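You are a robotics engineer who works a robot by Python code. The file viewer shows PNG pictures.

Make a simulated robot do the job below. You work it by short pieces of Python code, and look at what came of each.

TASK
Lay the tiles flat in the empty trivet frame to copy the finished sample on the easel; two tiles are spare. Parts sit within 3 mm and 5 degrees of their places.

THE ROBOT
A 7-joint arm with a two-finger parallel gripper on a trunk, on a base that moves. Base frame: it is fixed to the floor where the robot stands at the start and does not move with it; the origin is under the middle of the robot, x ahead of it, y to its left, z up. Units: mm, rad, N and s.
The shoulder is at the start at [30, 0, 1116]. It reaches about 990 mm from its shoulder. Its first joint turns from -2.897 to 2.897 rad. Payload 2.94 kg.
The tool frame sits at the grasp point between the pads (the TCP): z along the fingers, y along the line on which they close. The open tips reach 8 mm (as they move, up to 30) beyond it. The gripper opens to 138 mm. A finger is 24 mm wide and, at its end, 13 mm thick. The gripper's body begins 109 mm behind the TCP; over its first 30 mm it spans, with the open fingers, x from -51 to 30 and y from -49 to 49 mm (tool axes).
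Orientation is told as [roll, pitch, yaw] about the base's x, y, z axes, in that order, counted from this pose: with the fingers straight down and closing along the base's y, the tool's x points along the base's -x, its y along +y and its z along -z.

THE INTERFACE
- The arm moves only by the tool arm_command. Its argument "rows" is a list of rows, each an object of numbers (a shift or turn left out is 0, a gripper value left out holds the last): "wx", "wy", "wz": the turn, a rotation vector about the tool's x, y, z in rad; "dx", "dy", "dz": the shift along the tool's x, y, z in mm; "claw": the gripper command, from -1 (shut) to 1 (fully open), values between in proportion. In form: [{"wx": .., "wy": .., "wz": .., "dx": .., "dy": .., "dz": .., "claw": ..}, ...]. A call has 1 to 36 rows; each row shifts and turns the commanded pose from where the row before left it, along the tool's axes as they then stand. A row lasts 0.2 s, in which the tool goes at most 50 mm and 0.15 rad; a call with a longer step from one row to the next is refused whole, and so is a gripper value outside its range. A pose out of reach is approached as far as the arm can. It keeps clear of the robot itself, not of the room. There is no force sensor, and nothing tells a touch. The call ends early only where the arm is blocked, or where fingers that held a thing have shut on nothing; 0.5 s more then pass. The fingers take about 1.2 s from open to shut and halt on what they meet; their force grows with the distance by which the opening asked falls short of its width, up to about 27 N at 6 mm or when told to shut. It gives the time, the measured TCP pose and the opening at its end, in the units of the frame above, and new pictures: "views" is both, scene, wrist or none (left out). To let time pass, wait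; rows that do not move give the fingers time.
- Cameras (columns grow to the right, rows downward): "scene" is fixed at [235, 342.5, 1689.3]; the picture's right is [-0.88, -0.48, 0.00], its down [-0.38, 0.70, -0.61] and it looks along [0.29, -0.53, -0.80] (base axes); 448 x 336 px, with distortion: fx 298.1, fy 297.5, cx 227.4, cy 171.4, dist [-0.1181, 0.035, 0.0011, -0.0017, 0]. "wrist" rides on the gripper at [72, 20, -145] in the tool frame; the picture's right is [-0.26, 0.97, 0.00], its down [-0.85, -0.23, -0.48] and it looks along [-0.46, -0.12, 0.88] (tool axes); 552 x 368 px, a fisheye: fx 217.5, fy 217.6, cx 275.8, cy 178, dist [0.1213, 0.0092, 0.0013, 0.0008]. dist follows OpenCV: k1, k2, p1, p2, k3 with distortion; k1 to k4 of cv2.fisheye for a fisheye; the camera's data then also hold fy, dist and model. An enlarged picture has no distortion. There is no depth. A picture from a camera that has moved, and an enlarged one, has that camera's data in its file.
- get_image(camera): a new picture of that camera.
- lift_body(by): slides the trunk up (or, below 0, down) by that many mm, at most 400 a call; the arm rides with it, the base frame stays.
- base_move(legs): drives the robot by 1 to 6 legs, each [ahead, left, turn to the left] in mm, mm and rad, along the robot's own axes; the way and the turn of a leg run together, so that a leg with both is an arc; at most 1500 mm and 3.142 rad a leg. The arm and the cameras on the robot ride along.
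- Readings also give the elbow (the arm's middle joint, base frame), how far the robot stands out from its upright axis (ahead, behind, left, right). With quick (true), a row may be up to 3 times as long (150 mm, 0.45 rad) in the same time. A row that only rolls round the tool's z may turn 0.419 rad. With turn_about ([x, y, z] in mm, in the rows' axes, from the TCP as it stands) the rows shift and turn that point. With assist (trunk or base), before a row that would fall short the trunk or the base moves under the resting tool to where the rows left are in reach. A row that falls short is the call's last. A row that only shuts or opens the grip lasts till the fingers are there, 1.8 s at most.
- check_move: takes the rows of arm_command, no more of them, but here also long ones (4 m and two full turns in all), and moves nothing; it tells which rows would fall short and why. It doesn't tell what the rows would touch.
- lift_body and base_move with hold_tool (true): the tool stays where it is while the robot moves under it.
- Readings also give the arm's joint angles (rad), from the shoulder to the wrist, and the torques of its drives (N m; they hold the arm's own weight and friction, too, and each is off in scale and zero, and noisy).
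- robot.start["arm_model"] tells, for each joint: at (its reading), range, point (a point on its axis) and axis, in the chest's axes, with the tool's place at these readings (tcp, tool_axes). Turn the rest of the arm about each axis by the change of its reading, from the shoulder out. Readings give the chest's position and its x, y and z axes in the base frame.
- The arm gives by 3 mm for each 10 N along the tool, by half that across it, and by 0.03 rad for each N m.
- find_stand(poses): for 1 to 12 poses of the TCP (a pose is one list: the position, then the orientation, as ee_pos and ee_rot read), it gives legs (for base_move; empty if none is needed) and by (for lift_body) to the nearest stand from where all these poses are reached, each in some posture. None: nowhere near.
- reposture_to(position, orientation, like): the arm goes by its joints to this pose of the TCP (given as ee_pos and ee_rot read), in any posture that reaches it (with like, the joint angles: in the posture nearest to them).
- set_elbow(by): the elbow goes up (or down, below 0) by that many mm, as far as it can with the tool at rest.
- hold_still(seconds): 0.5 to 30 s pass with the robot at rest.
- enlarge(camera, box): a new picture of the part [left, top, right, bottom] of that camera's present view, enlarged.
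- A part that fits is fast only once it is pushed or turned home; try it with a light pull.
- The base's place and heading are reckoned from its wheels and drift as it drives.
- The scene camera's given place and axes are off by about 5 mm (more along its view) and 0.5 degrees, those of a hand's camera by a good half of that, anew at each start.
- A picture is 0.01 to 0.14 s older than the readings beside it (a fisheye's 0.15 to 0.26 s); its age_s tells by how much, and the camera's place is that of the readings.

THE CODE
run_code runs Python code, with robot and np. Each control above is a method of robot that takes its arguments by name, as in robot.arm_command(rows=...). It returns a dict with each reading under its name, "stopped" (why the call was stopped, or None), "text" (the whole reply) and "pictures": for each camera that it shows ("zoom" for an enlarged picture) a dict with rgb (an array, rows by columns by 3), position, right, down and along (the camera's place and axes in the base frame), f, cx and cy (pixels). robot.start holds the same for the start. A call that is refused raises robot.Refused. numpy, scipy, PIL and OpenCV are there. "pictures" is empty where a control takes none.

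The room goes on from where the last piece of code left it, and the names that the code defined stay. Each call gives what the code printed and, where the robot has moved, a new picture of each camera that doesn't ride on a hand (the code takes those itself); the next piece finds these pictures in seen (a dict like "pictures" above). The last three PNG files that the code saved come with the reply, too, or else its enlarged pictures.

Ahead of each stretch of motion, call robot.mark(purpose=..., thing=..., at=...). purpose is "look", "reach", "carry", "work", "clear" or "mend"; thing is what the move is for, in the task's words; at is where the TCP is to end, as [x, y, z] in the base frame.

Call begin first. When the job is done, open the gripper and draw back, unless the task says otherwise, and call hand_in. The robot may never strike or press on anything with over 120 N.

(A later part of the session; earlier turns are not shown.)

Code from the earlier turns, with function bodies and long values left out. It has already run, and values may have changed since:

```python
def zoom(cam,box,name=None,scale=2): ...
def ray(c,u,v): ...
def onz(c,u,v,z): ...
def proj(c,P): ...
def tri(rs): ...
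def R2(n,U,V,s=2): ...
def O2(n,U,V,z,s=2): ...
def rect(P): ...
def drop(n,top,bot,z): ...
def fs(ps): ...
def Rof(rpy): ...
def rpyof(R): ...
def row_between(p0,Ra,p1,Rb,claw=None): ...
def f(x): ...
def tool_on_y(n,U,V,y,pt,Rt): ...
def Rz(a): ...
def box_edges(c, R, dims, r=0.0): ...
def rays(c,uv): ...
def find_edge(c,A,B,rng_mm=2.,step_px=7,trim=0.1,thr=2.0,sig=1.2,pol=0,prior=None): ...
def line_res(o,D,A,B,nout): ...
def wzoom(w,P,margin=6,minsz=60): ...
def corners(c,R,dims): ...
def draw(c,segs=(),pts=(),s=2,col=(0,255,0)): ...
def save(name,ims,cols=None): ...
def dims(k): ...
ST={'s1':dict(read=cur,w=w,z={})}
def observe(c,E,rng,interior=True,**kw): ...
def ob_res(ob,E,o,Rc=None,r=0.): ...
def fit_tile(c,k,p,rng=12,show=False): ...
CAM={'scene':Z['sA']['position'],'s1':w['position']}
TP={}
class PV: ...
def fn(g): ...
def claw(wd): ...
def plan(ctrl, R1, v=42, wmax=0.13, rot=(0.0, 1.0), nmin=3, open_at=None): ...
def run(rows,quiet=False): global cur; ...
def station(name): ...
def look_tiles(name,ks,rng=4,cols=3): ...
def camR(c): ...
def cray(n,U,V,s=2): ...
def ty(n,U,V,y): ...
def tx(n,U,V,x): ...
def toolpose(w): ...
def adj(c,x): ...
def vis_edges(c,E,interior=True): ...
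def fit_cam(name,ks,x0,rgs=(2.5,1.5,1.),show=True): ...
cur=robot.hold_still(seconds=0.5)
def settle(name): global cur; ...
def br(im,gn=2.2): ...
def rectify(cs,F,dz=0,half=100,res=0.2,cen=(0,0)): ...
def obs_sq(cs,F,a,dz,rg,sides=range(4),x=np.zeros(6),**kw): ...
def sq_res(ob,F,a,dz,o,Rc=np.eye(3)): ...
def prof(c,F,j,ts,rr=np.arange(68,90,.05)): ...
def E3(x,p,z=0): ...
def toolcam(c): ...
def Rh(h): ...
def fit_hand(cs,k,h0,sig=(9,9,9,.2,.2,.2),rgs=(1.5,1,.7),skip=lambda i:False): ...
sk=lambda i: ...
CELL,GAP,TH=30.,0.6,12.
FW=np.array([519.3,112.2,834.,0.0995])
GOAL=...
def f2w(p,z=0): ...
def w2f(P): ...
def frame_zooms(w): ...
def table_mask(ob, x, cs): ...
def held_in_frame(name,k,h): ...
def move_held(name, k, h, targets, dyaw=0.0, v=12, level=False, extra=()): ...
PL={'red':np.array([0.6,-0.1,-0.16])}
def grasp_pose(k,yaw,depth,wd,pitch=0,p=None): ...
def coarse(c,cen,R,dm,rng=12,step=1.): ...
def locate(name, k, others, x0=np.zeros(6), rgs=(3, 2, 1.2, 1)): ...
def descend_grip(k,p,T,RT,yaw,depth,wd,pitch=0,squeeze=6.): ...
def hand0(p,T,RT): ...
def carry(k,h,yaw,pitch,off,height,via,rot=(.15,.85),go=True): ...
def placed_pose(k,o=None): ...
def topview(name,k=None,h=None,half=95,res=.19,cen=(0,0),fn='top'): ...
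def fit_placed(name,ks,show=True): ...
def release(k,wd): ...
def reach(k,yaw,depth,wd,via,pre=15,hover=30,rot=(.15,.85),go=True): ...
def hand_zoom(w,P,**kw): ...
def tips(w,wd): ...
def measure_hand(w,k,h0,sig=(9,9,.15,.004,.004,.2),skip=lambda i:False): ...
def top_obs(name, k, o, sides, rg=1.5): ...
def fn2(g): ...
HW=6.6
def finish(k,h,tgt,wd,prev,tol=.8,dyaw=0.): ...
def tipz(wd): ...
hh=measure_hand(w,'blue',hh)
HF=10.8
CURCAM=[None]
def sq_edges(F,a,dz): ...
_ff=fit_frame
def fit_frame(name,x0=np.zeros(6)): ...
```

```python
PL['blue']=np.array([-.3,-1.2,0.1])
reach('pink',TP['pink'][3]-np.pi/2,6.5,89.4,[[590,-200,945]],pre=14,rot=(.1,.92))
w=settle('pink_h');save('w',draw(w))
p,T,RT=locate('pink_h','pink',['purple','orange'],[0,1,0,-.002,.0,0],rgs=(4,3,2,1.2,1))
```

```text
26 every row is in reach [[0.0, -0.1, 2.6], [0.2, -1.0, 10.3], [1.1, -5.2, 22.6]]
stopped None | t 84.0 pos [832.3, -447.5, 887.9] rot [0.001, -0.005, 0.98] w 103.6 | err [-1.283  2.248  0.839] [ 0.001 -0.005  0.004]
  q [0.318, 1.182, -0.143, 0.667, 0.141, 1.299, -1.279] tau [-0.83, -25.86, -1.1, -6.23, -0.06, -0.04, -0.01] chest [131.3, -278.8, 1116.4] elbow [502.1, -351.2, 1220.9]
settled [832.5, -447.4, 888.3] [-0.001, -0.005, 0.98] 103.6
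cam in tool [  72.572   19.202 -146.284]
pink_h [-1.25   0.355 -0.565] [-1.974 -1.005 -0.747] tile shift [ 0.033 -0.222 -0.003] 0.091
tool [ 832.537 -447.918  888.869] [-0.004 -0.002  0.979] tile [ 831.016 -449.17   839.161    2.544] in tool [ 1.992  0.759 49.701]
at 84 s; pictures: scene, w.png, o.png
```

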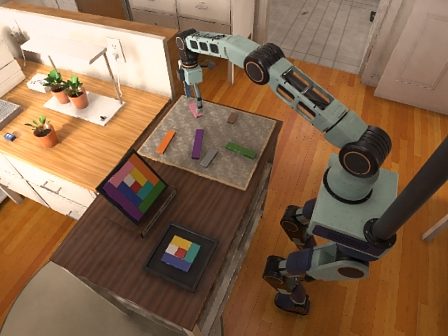

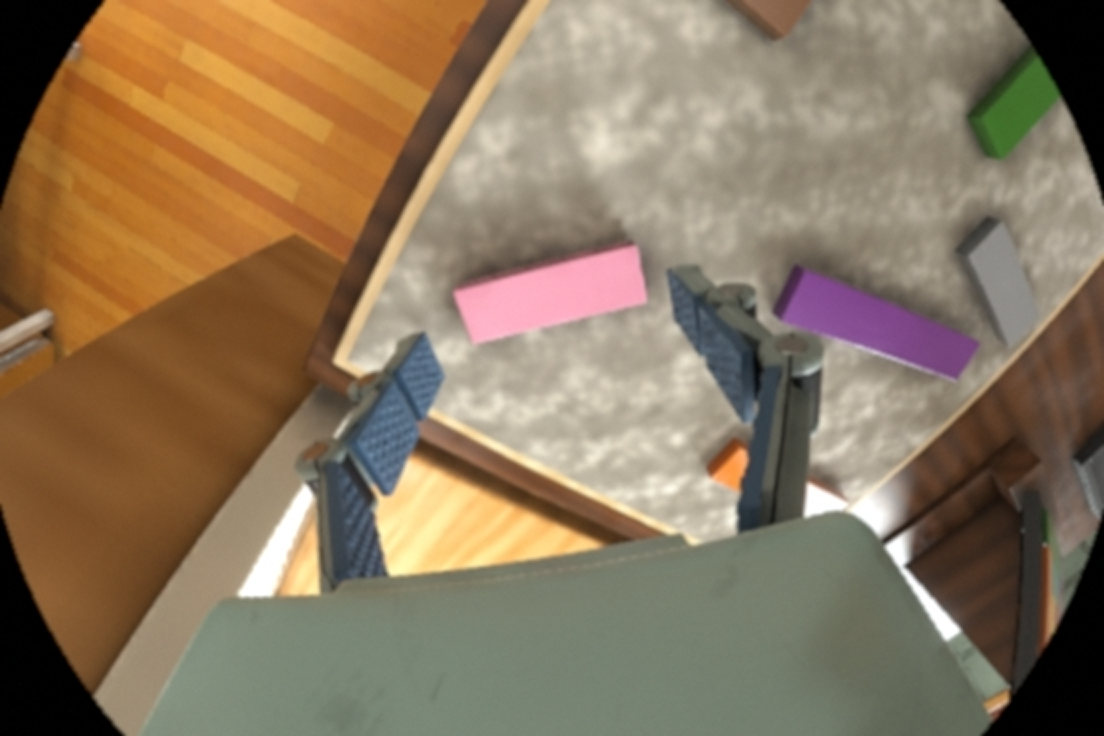

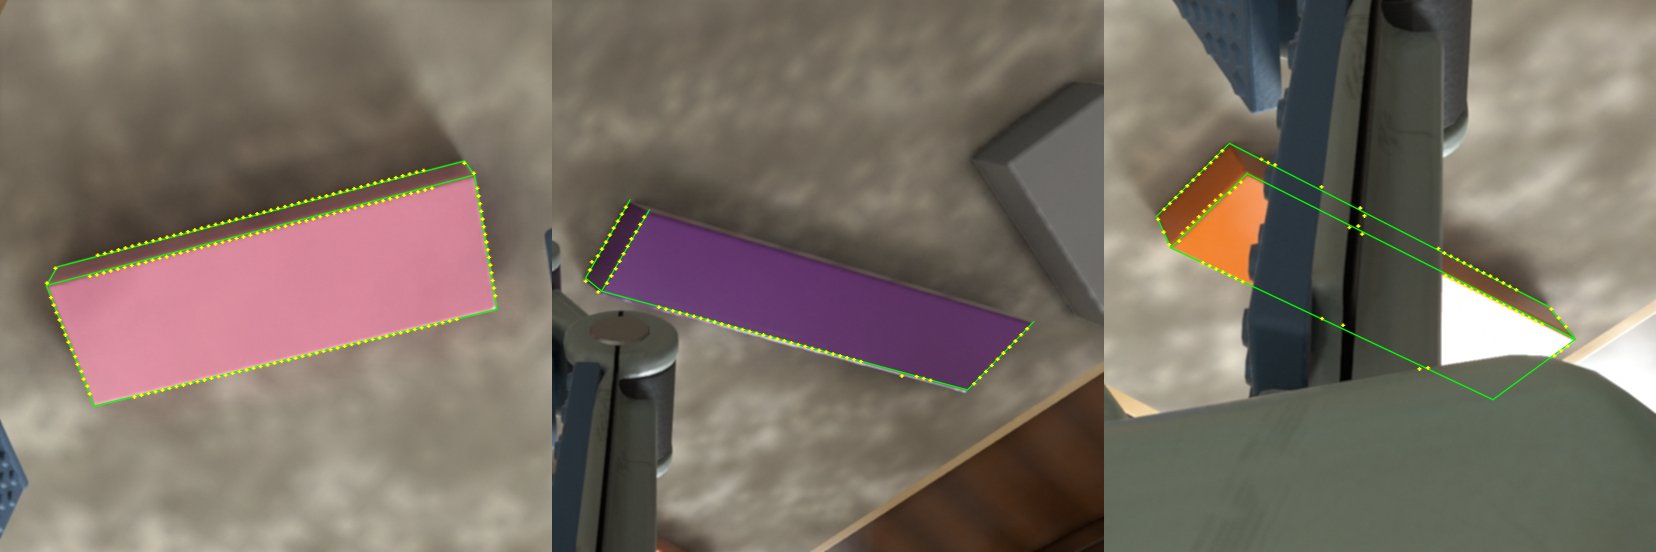

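```python
descend_grip('pink',p,T,RT,p[3]-np.pi/2,6.5,89.4)
w=station('pink_g')
p,T,RT=locate('pink_g','pink',['purple','grey'],ST['pink_h']['x'])
h0=hand0(p,T,RT);print(h0);hh=measure_hand(w,'pink',h0)
assert 86<cur['width']<91
carry('pink',hh,FW[3],0,(3.5,-.5),21,[[580,-190,945]])
w=settle('pink_p');fit_frame('pink_p')
hh=measure_hand(w,'pink',hh)
held_in_frame('pink_p','pink',hh);topview('pink_p');
```

```text
descent [ -1.852  -1.027 -32.408] -0.006552483638273099
stopped None | t 86.7 pos [829.7, -448.9, 854.8] rot [-0.001, -0.005, 0.97] w 89.6 | err [-2.032  1.875  0.146] [-0.001 -0.005  0.001]
  q [0.319, 1.21, -0.138, 0.705, 0.141, 1.23, -1.276] tau [-0.55, -25.28, -1.3, -6.18, -0.1, 0.01, -0.06] chest [131.2, -278.8, 1116.4] elbow [503.4, -351.4, 1209.8]
cam in tool [  71.245   19.264 -146.677]
pink_g [-1.787 -0.087  0.023] [-4.741 -1.27   0.897] tile shift [-0.574  0.066  0.002] 0.154
tool [ 829.809 -449.009  856.237] [-0.006  0.     0.972] tile [ 830.441 -449.104  839.161    2.546] in tool [-0.278 -0.48  17.079]
[-0.278 -0.48  17.079 -0.006 -0.     1.567]
hand pink [-0.036 -0.591 15.752] [-1.699  3.33  89.238] 0.038
hand pink [-0.23  -0.321 17.063] [-0.342  0.071 89.916] 0.121
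23 every row is in reach
stopped None | t 91.8 pos [581.4, 119.2, 878.7] rot [-0.003, 0.002, 0.102] w 89.6 | err [-2.875  1.693 -1.063] [-0.003  0.002  0.004]
  q [-0.812, 0.813, -0.258, 1.445, 0.234, 0.916, 0.497] tau [-0.68, -20.53, -2.05, -5.48, -0.12, 0.15, 0.01] chest [131.2, -278.8, 1116.1] elbow [342.9, -56.1, 1338.7]
settled [581.5, 119.1, 878.7] [-0.003, 0.002, 0.102] 89.6
cam in tool [  72.291   20.908 -144.919]
frame fit [-1.158 -0.506  0.734] [ 0.178  1.851 -1.451] res 0.017 n [0, 106, 47, 173]
hand pink [ 0.026 -0.895 16.204] [-2.254  1.998 89.07 ] 0.046
hand pink [-0.122 -0.571 17.047] [-0.381  0.111 89.8  ] 0.126
held pink off goal [ 2.525 -0.065] yaw 0.27 above floor 21.13 normal [ 0.005 -0.002]
at 92 s; pictures: scene, o.png, a.png, top.png
```

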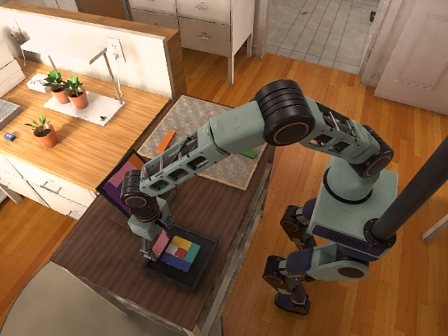

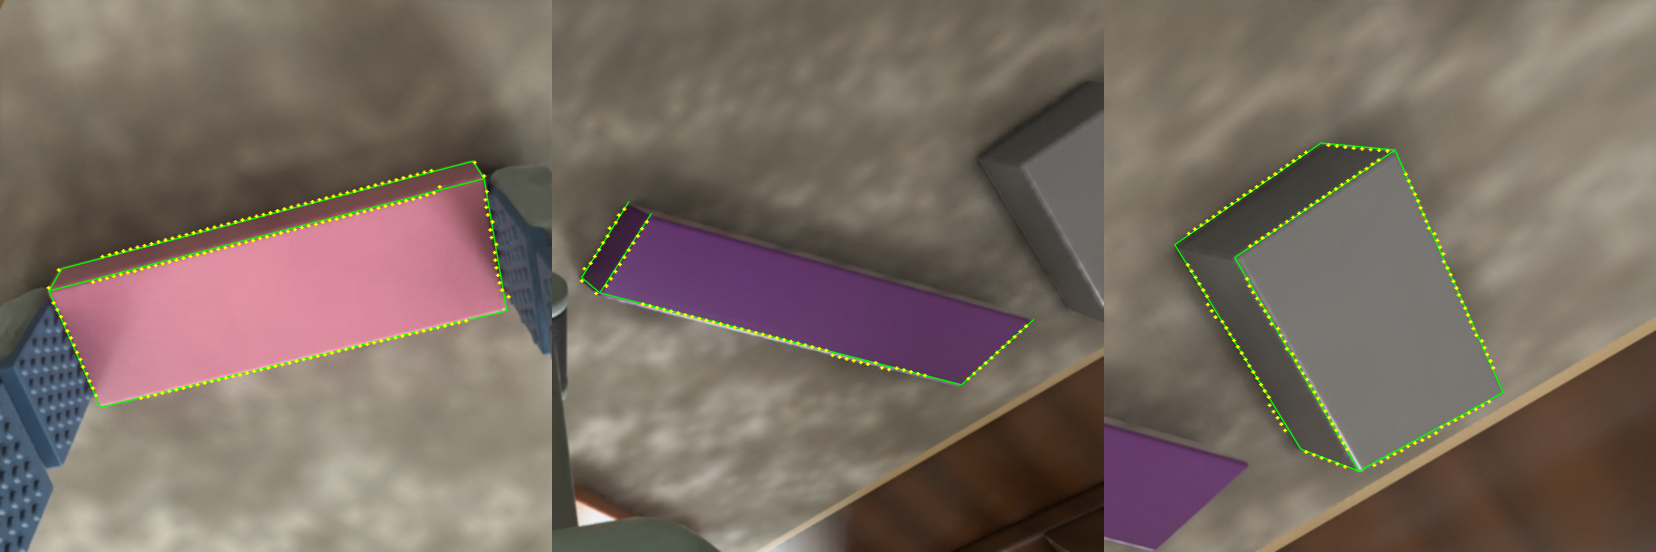

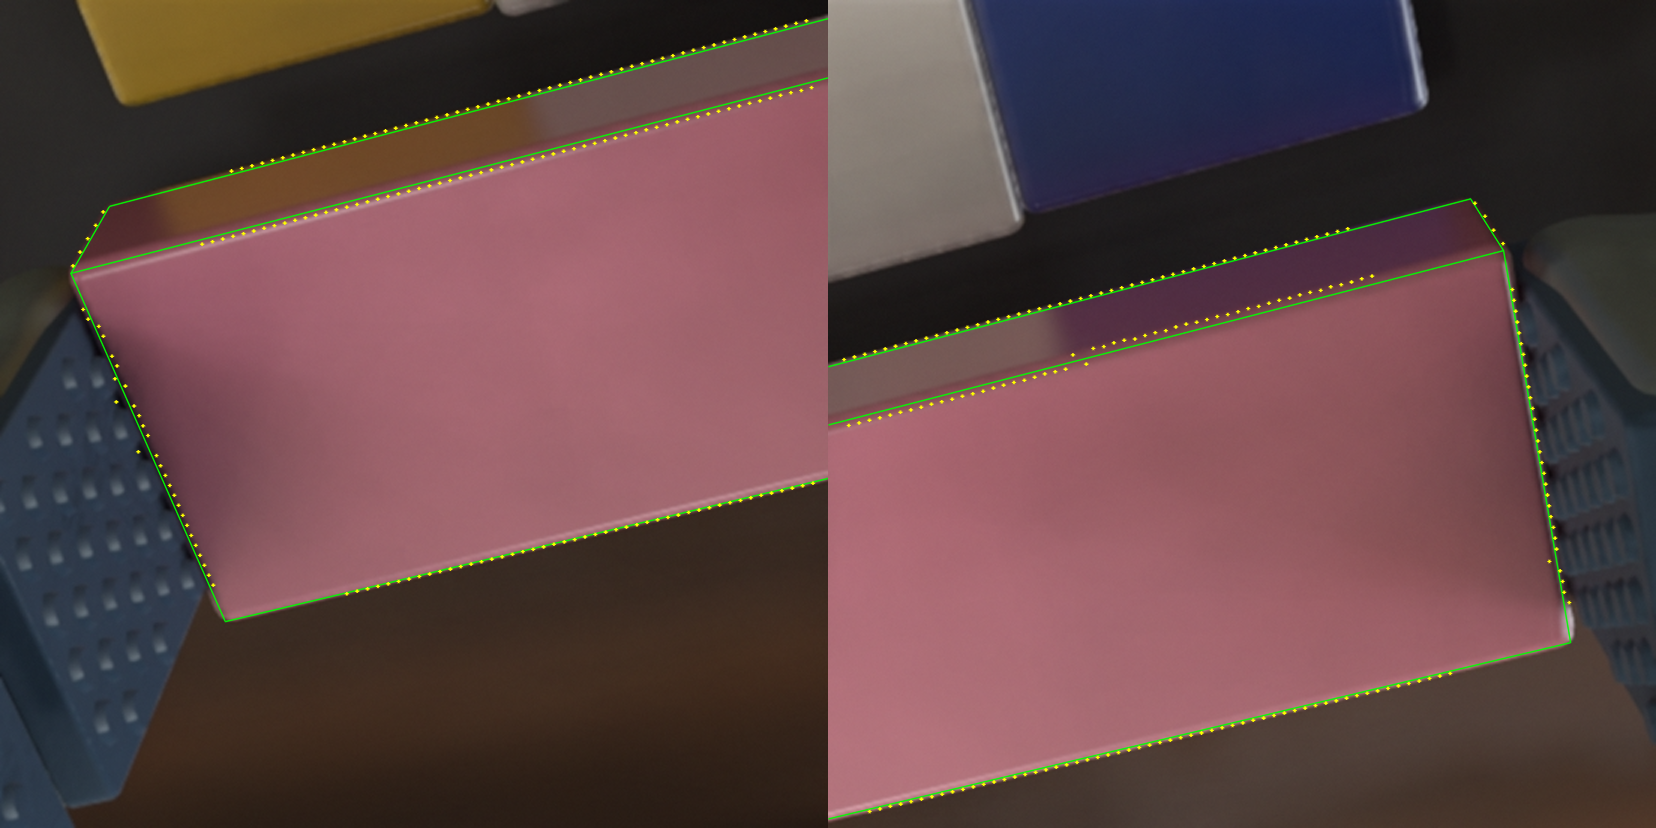

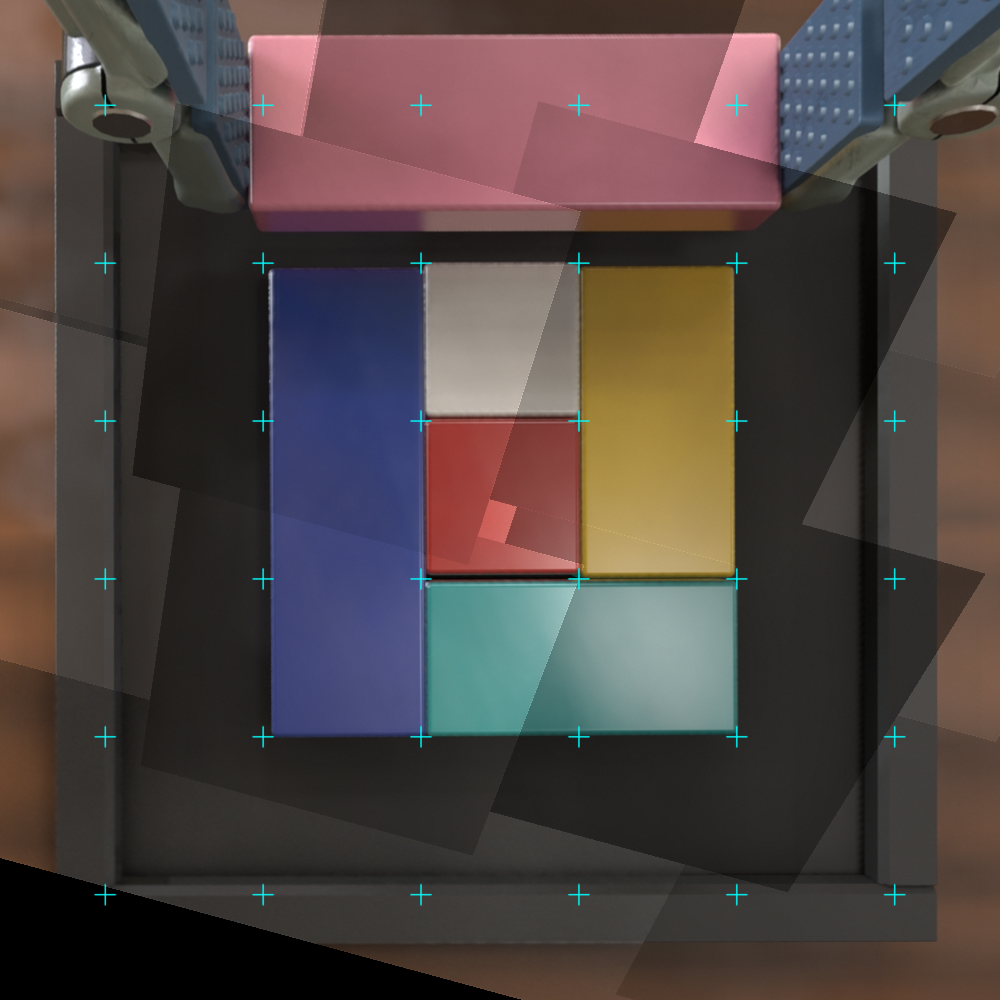

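```python
move_held('pink_p','pink',hh,[(2.7,-.2,9),(0.4,-.3,8.3)],v=7,dyaw=0.1)
w=settle('pink_q');fit_frame('pink_q',ST['pink_p']['x']);held_in_frame('pink_q','pink',hh);topview('pink_q');
```

```text
held pink off goal [ 2.525 -0.065] yaw 0.27 above floor 21.13 normal [ 0.005 -0.002]
stopped None | t 93.2 pos [580.5, 118.1, 866.0] rot [-0.003, 0.0, 0.092] w 89.6 | err [-1.686  1.038 -0.93 ] [-0.003  0.    -0.003]
  q [-0.812, 0.831, -0.255, 1.456, 0.239, 0.89, 0.503] tau [0.14, -21.41, -1.92, -5.14, -0.01, 0.02, -0.05] chest [131.2, -278.8, 1116.1] elbow [346.0, -53.2, 1333.5]
settled [580.7, 118.1, 866.0] [-0.003, 0.0, 0.092] 89.6
cam in tool [  73.207   20.274 -146.361]
frame fit [-0.929  0.846 -0.384] [ 0.219  1.157 -0.996] res 0.017 n [5, 95, 50, 164]
held pink off goal [ 0.871 -0.274] yaw -0.21 above floor 8.66 normal [ 0.005 -0.002]
at 94 s; pictures: scene, top.png
```

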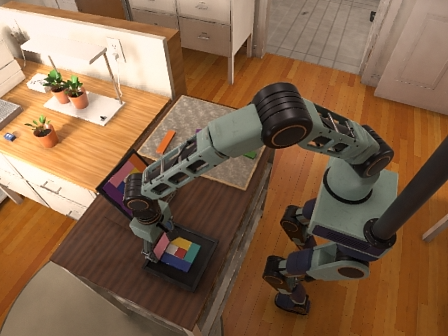

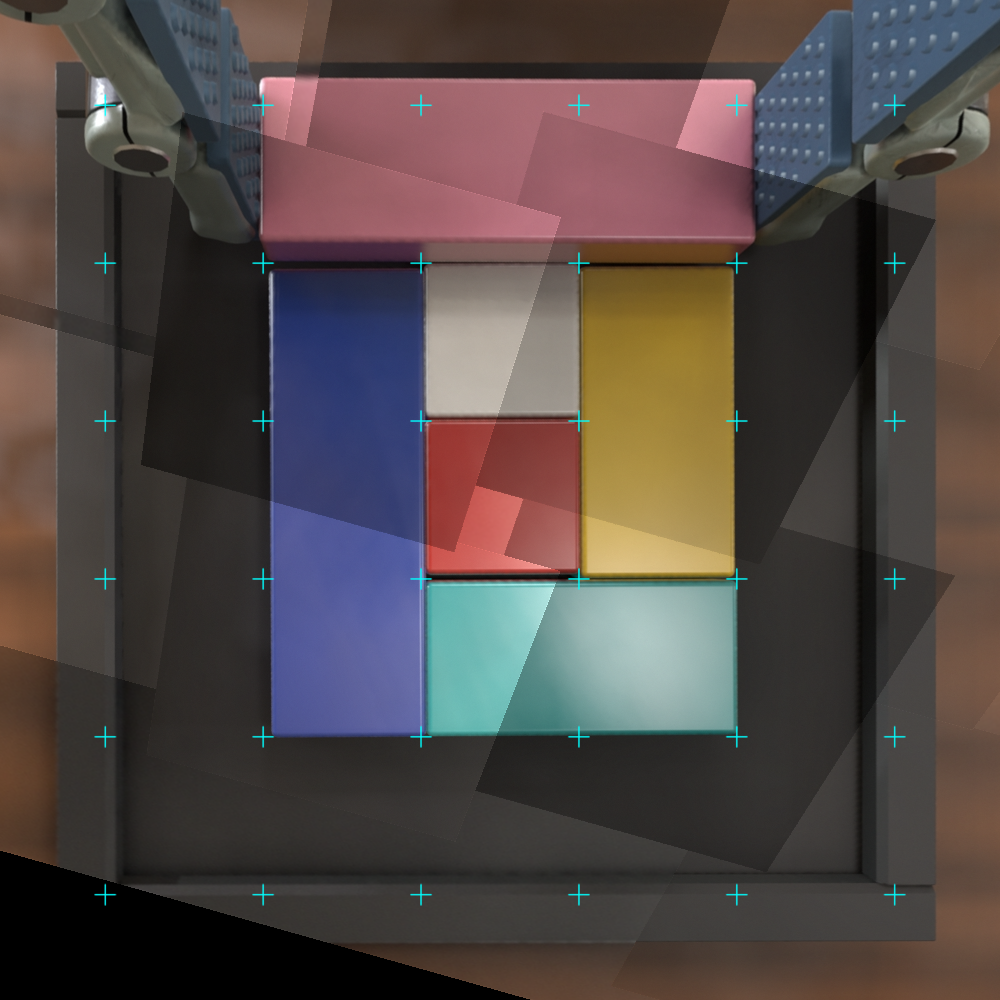

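```python
def finish(k,h,tgts,wd,prev,tol=.8,dyaw=0.,hmax=1.3,v=4):
    move_held(prev,k,h,tgts,v=v,dyaw=dyaw)
    w=settle(k+'_r');fit_frame(k+'_r',ST[prev]['x']);h2=measure_hand(w,k,h);P,yaw,_=held_in_frame(k+'_r',k,h2)
    PL[k]=np.r_[P[:2]-GOAL[k][:2],yaw]
    if np.abs(P[:2]-GOAL[k][:2]).max()<tol and P[2]-TH+HW<hmax and np.abs(h2[:3]-h[:3]).max()<.5:
        release(k,wd);w=station(k+'_s');fit_frame(k+'_s',ST[k+'_r']['x']);topview(k+'_s');return True
    topview(k+'_r');return False
print(finish('pink',hh,[(-.3,-.25,8),(-.3,-.25,.6)],103.4,'pink_q',tol=1.2,dyaw=-.15))
```

```text
held pink off goal [ 0.871 -0.274] yaw -0.21 above floor 8.66 normal [ 0.005 -0.002]
stopped None | t 94.8 pos [580.6, 118.0, 858.4] rot [-0.003, 0.0, 0.092] w 89.6 | err [-0.417  1.03  -0.474] [-0.003  0.    -0.004]
  q [-0.81, 0.843, -0.251, 1.459, 0.241, 0.873, 0.501] tau [-0.12, -20.94, -1.89, -5.33, -0.07, 0.04, -0.04] chest [131.2, -278.7, 1116.1] elbow [346.2, -49.1, 1332.6]
settled [580.5, 118.0, 858.3] [-0.003, 0.0, 0.092] 89.6
cam in tool [  73.487   20.503 -145.562]
frame fit [-1.1    0.14  -0.312] [-0.929  1.183 -1.44 ] res 0.015 n [97, 101, 49, 160]
hand pink [-0.652 -0.572 17.689] [-0.721  0.73  89.732] 0.019
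hand pink [-0.285 -0.543 17.091] [-0.429  0.161 89.751] 0.1
held pink off goal [ 0.261 -0.754] yaw -0.16 above floor 0.16 normal [ 0.006 -0.003]
stopped None | t 95.8 pos [580.6, 118.0, 858.3] rot [-0.003, 0.0, 0.092] w 103.5 | err [-0.417  1.03  -0.574] [-0.003  0.    -0.004]
  q [-0.81, 0.843, -0.251, 1.459, 0.241, 0.873, 0.501] tau [-0.39, -20.51, -1.95, -4.96, -0.09, 0.1, 0.0] chest [131.2, -278.8, 1116.1] elbow [346.2, -49.1, 1332.6]
cam in tool [  73.577   20.612 -145.562]
frame fit [-1.201  0.063 -0.266] [-0.968  0.621 -1.041] res 0.018 n [104, 89, 49, 161]
True
at 96 s; pictures: scene, a.png, top.png
```

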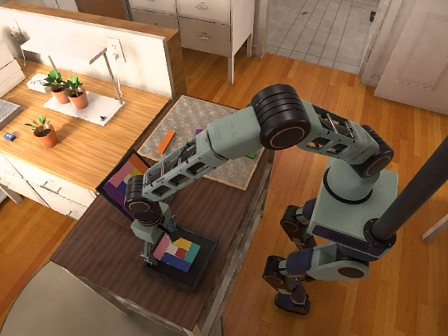

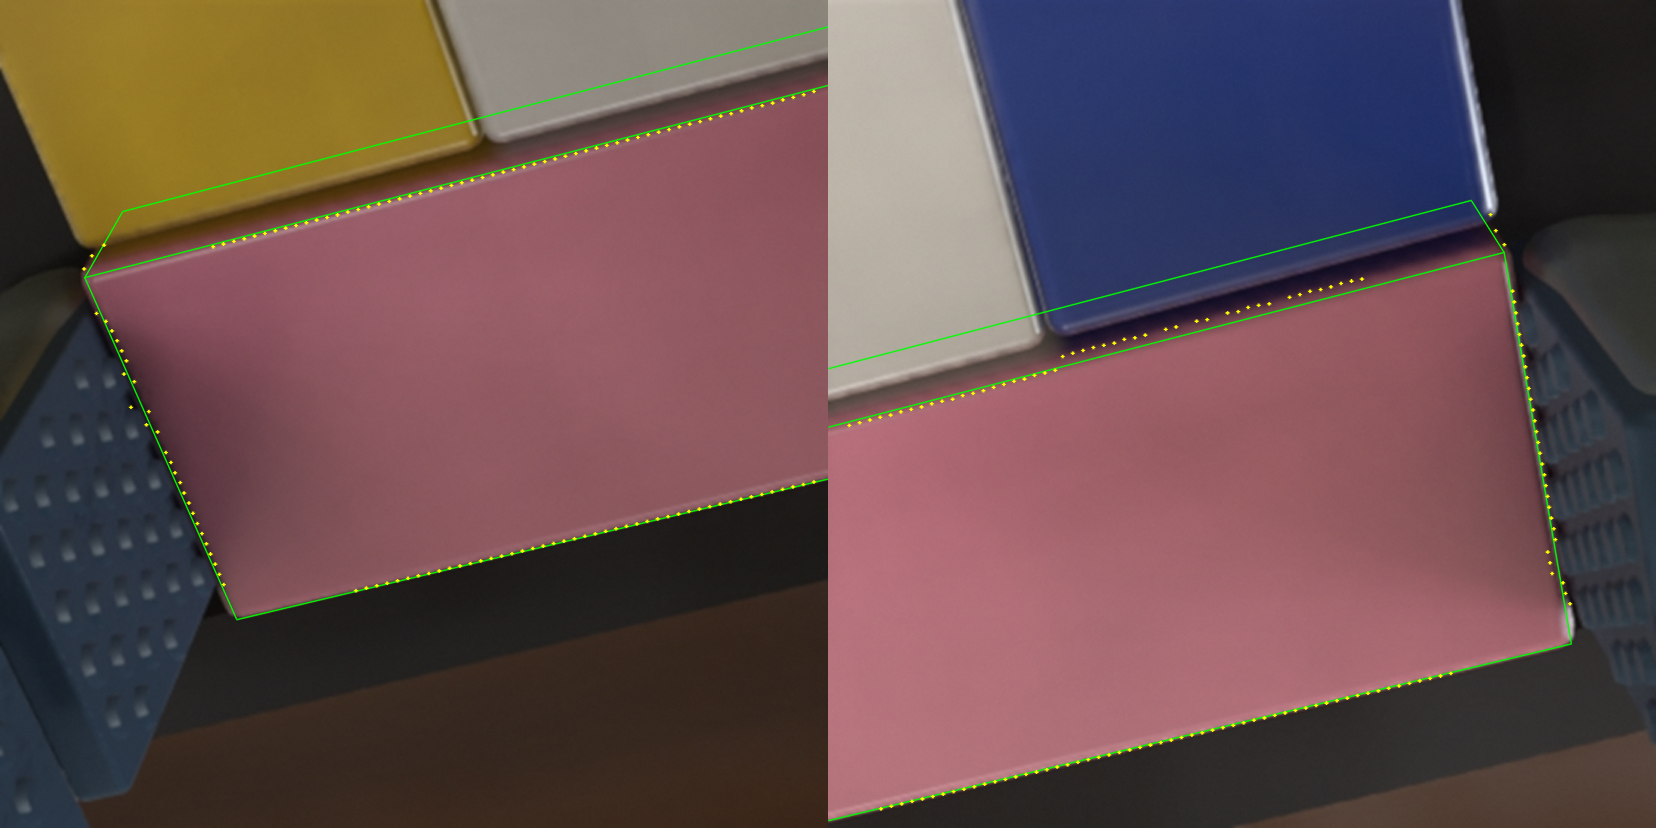

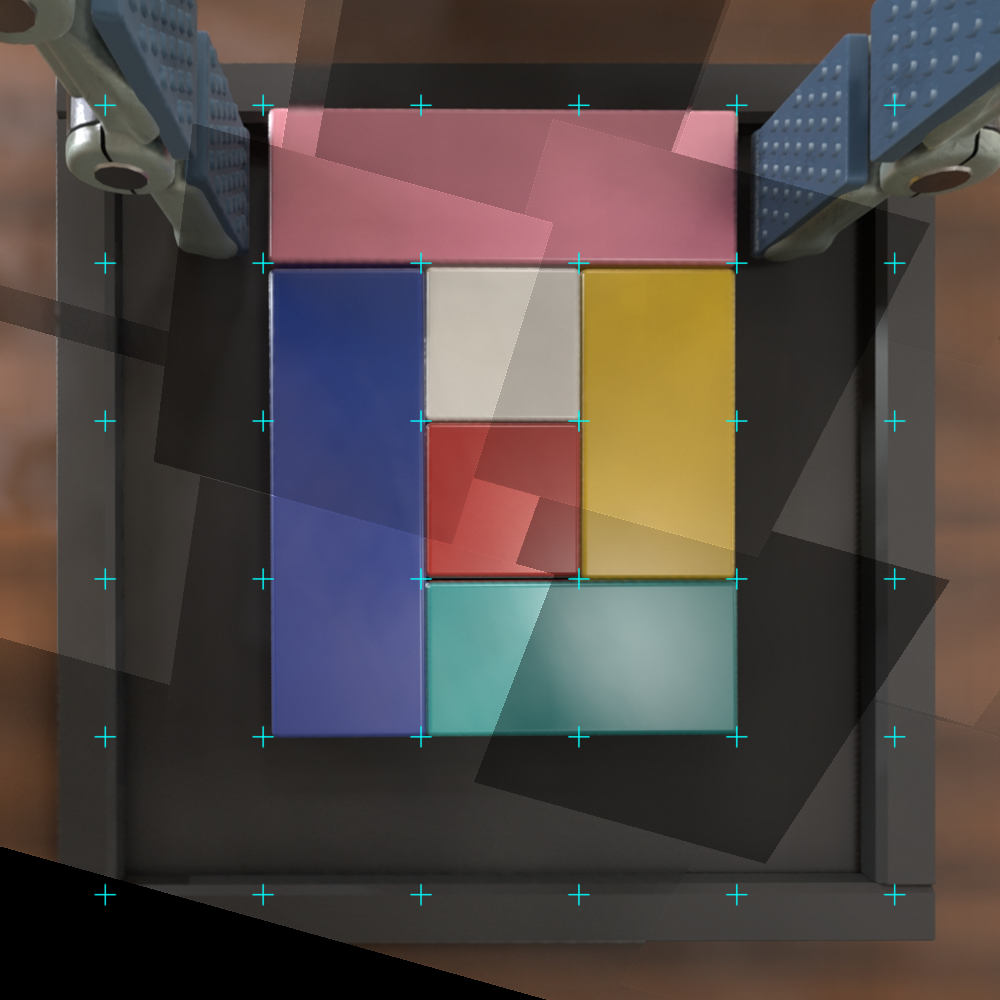

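```python
reach('orange',TP['orange'][3]-np.pi/2,4.7,119.4,[[570,-215,945]],pre=13,rot=(.1,.9))
w=settle('orange_h');save('w',draw(w))
p,T,RT=locate('orange_h','orange',['purple','brown'],[0,1,0,-.002,.0,0],rgs=(4,3,2,1.2,1))
tips(w,cur['width'])
```

```text
20 every row is in reach [[-0.0, -0.1, 3.6], [-0.1, -1.9, 14.1], [-0.3, -9.6, 30.1]]
stopped None | t 100.2 pos [831.3, -239.7, 879.7] rot [-0.003, 0.0, 0.202] w 132.9 | err [-1.68  -0.856 -1.261] [-0.003  0.     0.004]
  q [-0.066, 1.096, -0.291, 0.883, 0.276, 1.194, -0.265] tau [-0.64, -24.63, -2.01, -5.75, -0.06, 0.02, -0.06] chest [131.0, -277.5, 1114.9] elbow [492.3, -224.1, 1254.6]
settled [831.2, -239.7, 880.0] [-0.003, 0.0, 0.202] 132.9
cam in tool [  72.797   21.409 -146.865]
orange_h [-0.892 -0.243 -0.125] [-1.815  2.895 -0.611] tile shift [-0.688 -0.642 -0.004] 0.085
tool [ 829.859 -239.237  881.533] [-0.004  0.003  0.2  ] tile [ 829.692 -238.686  839.161    1.764] in tool [-0.083  0.763 42.368]
tip z 10.67 model 10.44 centre y -0.41
at 101 s; pictures: scene, w.png, o.png, tips.png
```

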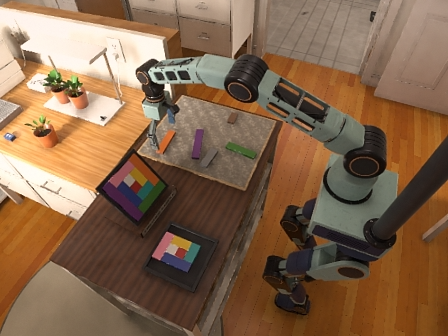

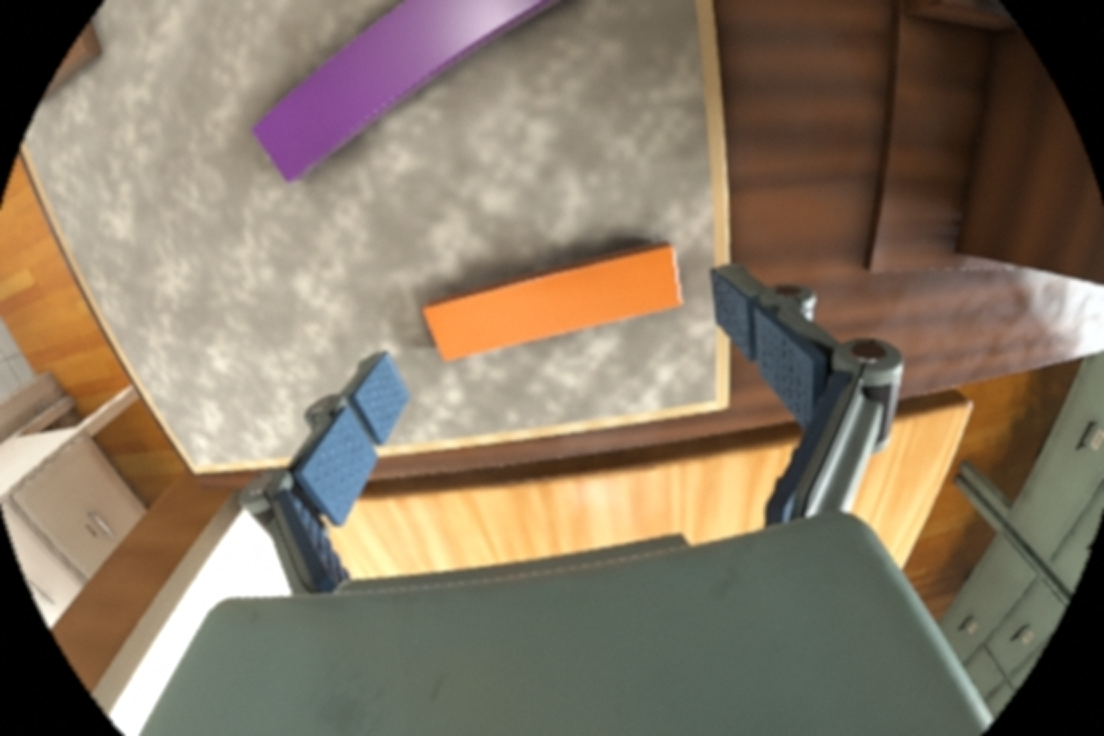

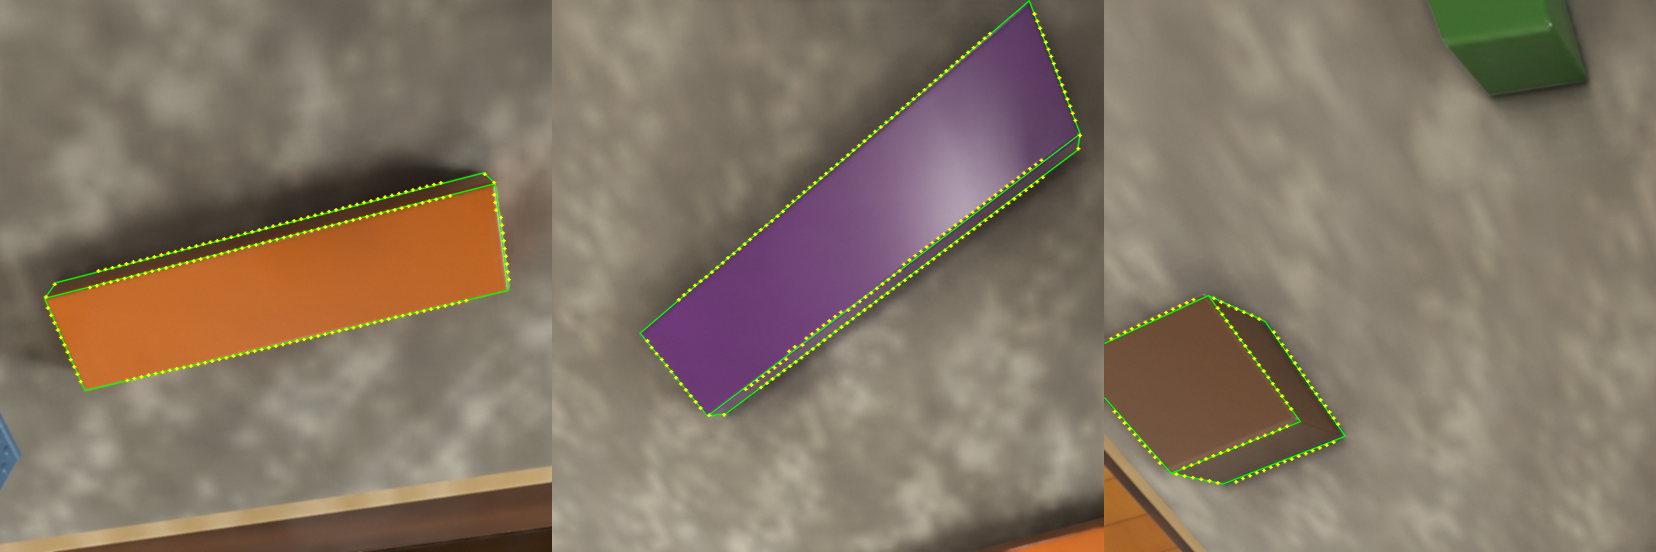

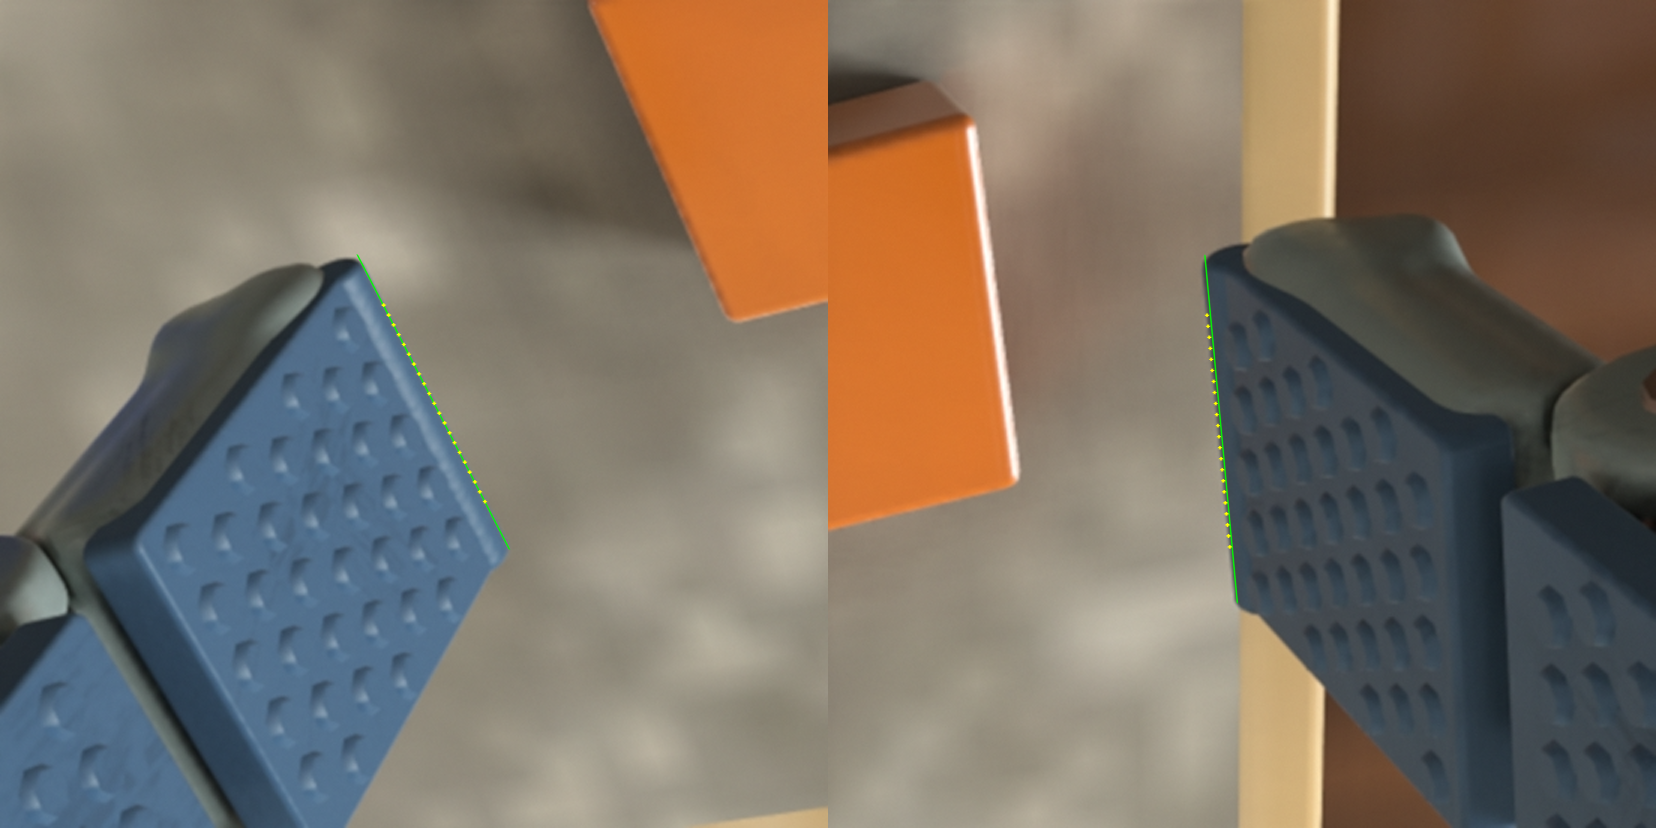

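```python
descend_grip('orange',p,T,RT,p[3]-np.pi/2,5.2,119.4)
w=station('orange_g')
p,T,RT=locate('orange_g','orange',['purple'],ST['orange_h']['x'])
h0=hand0(p,T,RT);print(h0);hh=measure_hand(w,'orange',h0)
z=wzoom(seen['scene'],[TP['orange'][:3]],minsz=44);save('s',draw(z))
```

```text
descent [ -0.244   0.944 -31.671] -0.006711670275378445
stopped None | t 102.8 pos [831.4, -237.2, 850.3] rot [-0.002, 0.0, 0.193] w 119.5 | err [-1.336  0.7    1.01 ] [-0.002  0.     0.002]
  q [-0.066, 1.138, -0.283, 0.888, 0.281, 1.147, -0.257] tau [0.04, -24.23, -1.97, -5.94, -0.01, 0.16, -0.06] chest [131.0, -277.5, 1114.9] elbow [499.8, -223.9, 1236.4]
cam in tool [  73.5     20.902 -144.642]
orange_g [-0.088 -0.203  0.93 ] [-2.056  1.715 -2.921] tile shift [-0.165  0.735 -0.001] 0.094
tool [ 830.229 -237.276  850.639] [-0.003  0.004  0.192] tile [ 829.527 -237.95   839.161    1.764] in tool [ 0.776 -0.488 11.482]
[ 0.776 -0.488 11.482 -0.003 -0.004  1.57 ]
hand orange [ 0.838 -0.912 10.718] [-0.615  1.204 89.708] 0.035
hand orange [ 0.655 -0.676 11.441] [-0.186 -0.125 89.923] 0.086
at 103 s; pictures: scene, o.png, a.png, s.png
```

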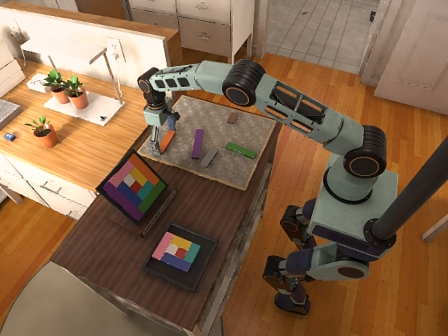

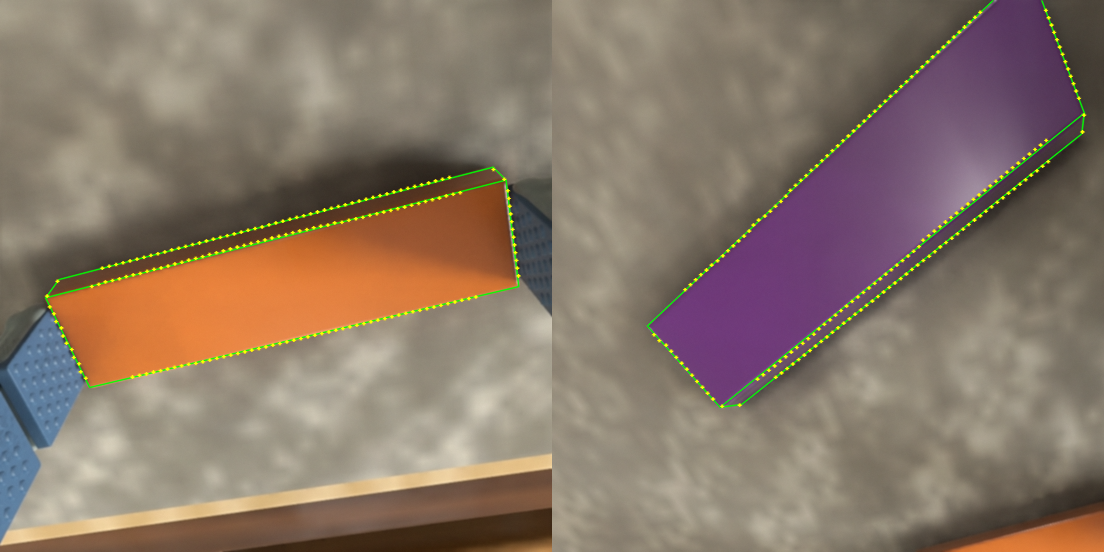

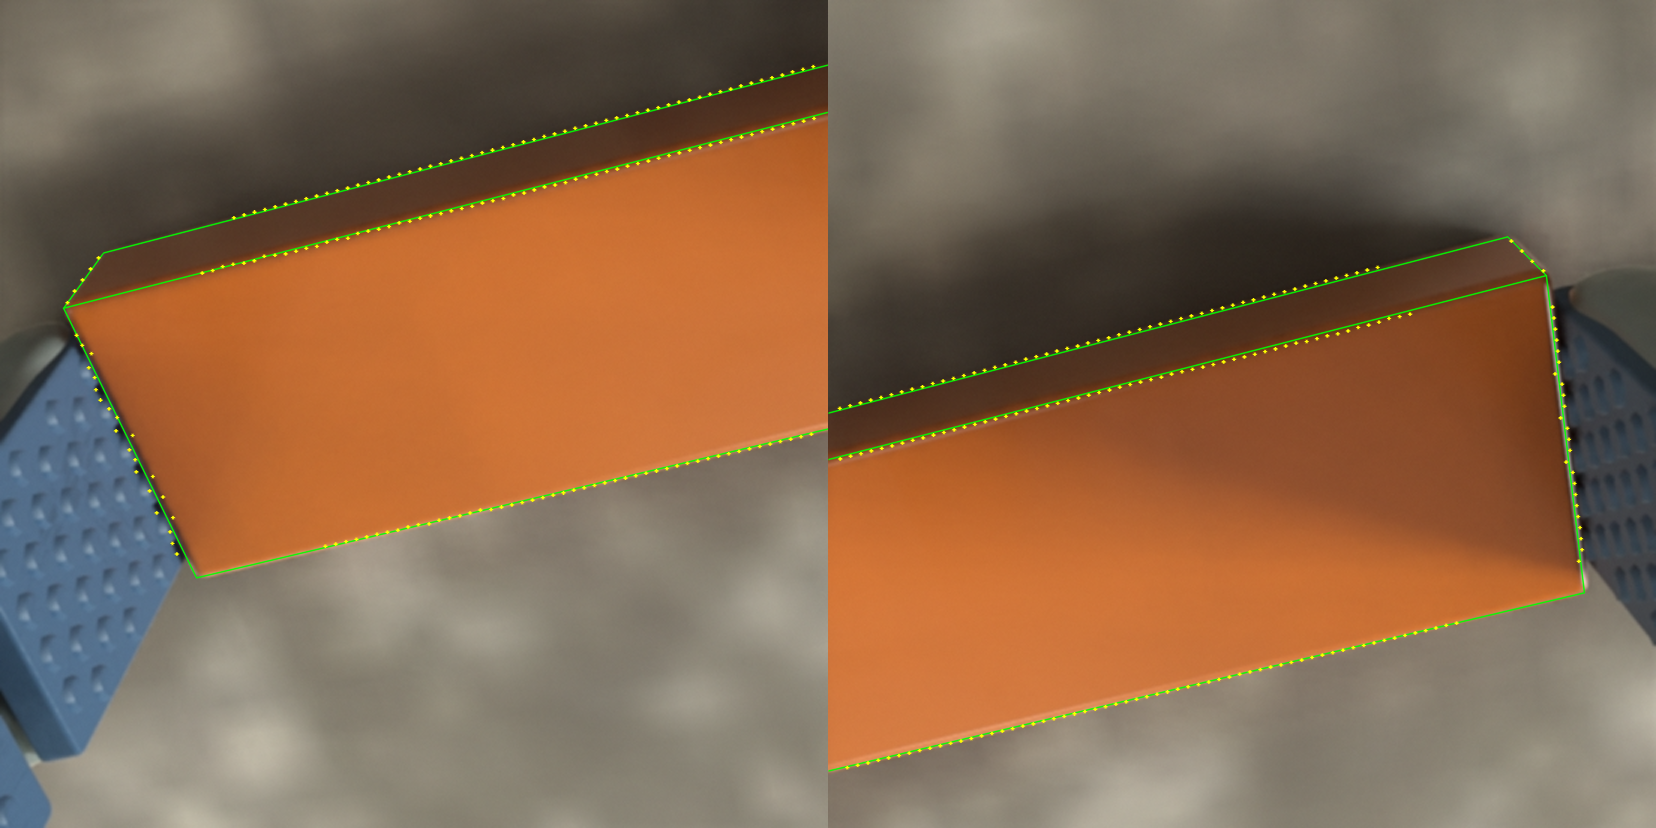

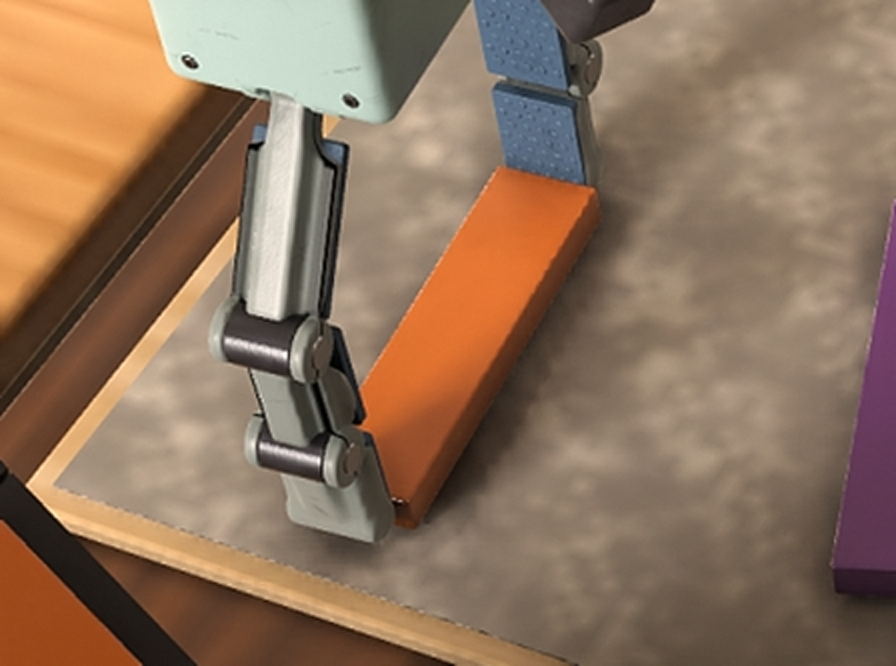

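```python
hh[2]=11.2;hh[0]=0.77
carry('orange',hh,FW[3]-np.pi/2,0,(-1,-3.5),21,[[555,-215,940]])
w=settle('orange_p');fit_frame('orange_p')
hh=measure_hand(w,'orange',hh)
held_in_frame('orange_p','orange',hh);topview('orange_p');
```

```text
21 every row is in reach
stopped None | t 107.5 pos [540.7, 48.8, 874.1] rot [-0.002, -0.006, -1.472] w 119.5 | err [-1.587 -0.105  0.2  ] [-0.002 -0.006  0.001]
  q [-1.056, 0.733, -0.611, 1.773, 0.548, 0.817, 1.761] tau [-0.5, -18.13, -4.6, -4.28, -0.09, 0.02, -0.03] chest [131.3, -279.7, 1116.6] elbow [282.6, -44.2, 1364.7]
settled [540.6, 48.5, 874.2] [-0.002, -0.006, -1.472] 119.5
cam in tool [  74.337   18.621 -144.286]
frame fit [1.838 0.369 0.842] [-0.953 -0.394 -2.48 ] res 0.032 n [86, 48, 172, 0]
hand orange [ 1.008 -0.655 11.38 ] [-0.632 -1.323 89.676] 0.061
hand orange [ 0.936 -0.436 11.21 ] [-0.21  -0.161 89.846] 0.08
held orange off goal [-0.016 -2.989] yaw 0.00 above floor 21.95 normal [-0.001  0.008]
at 108 s; pictures: scene, a.png, top.png
```

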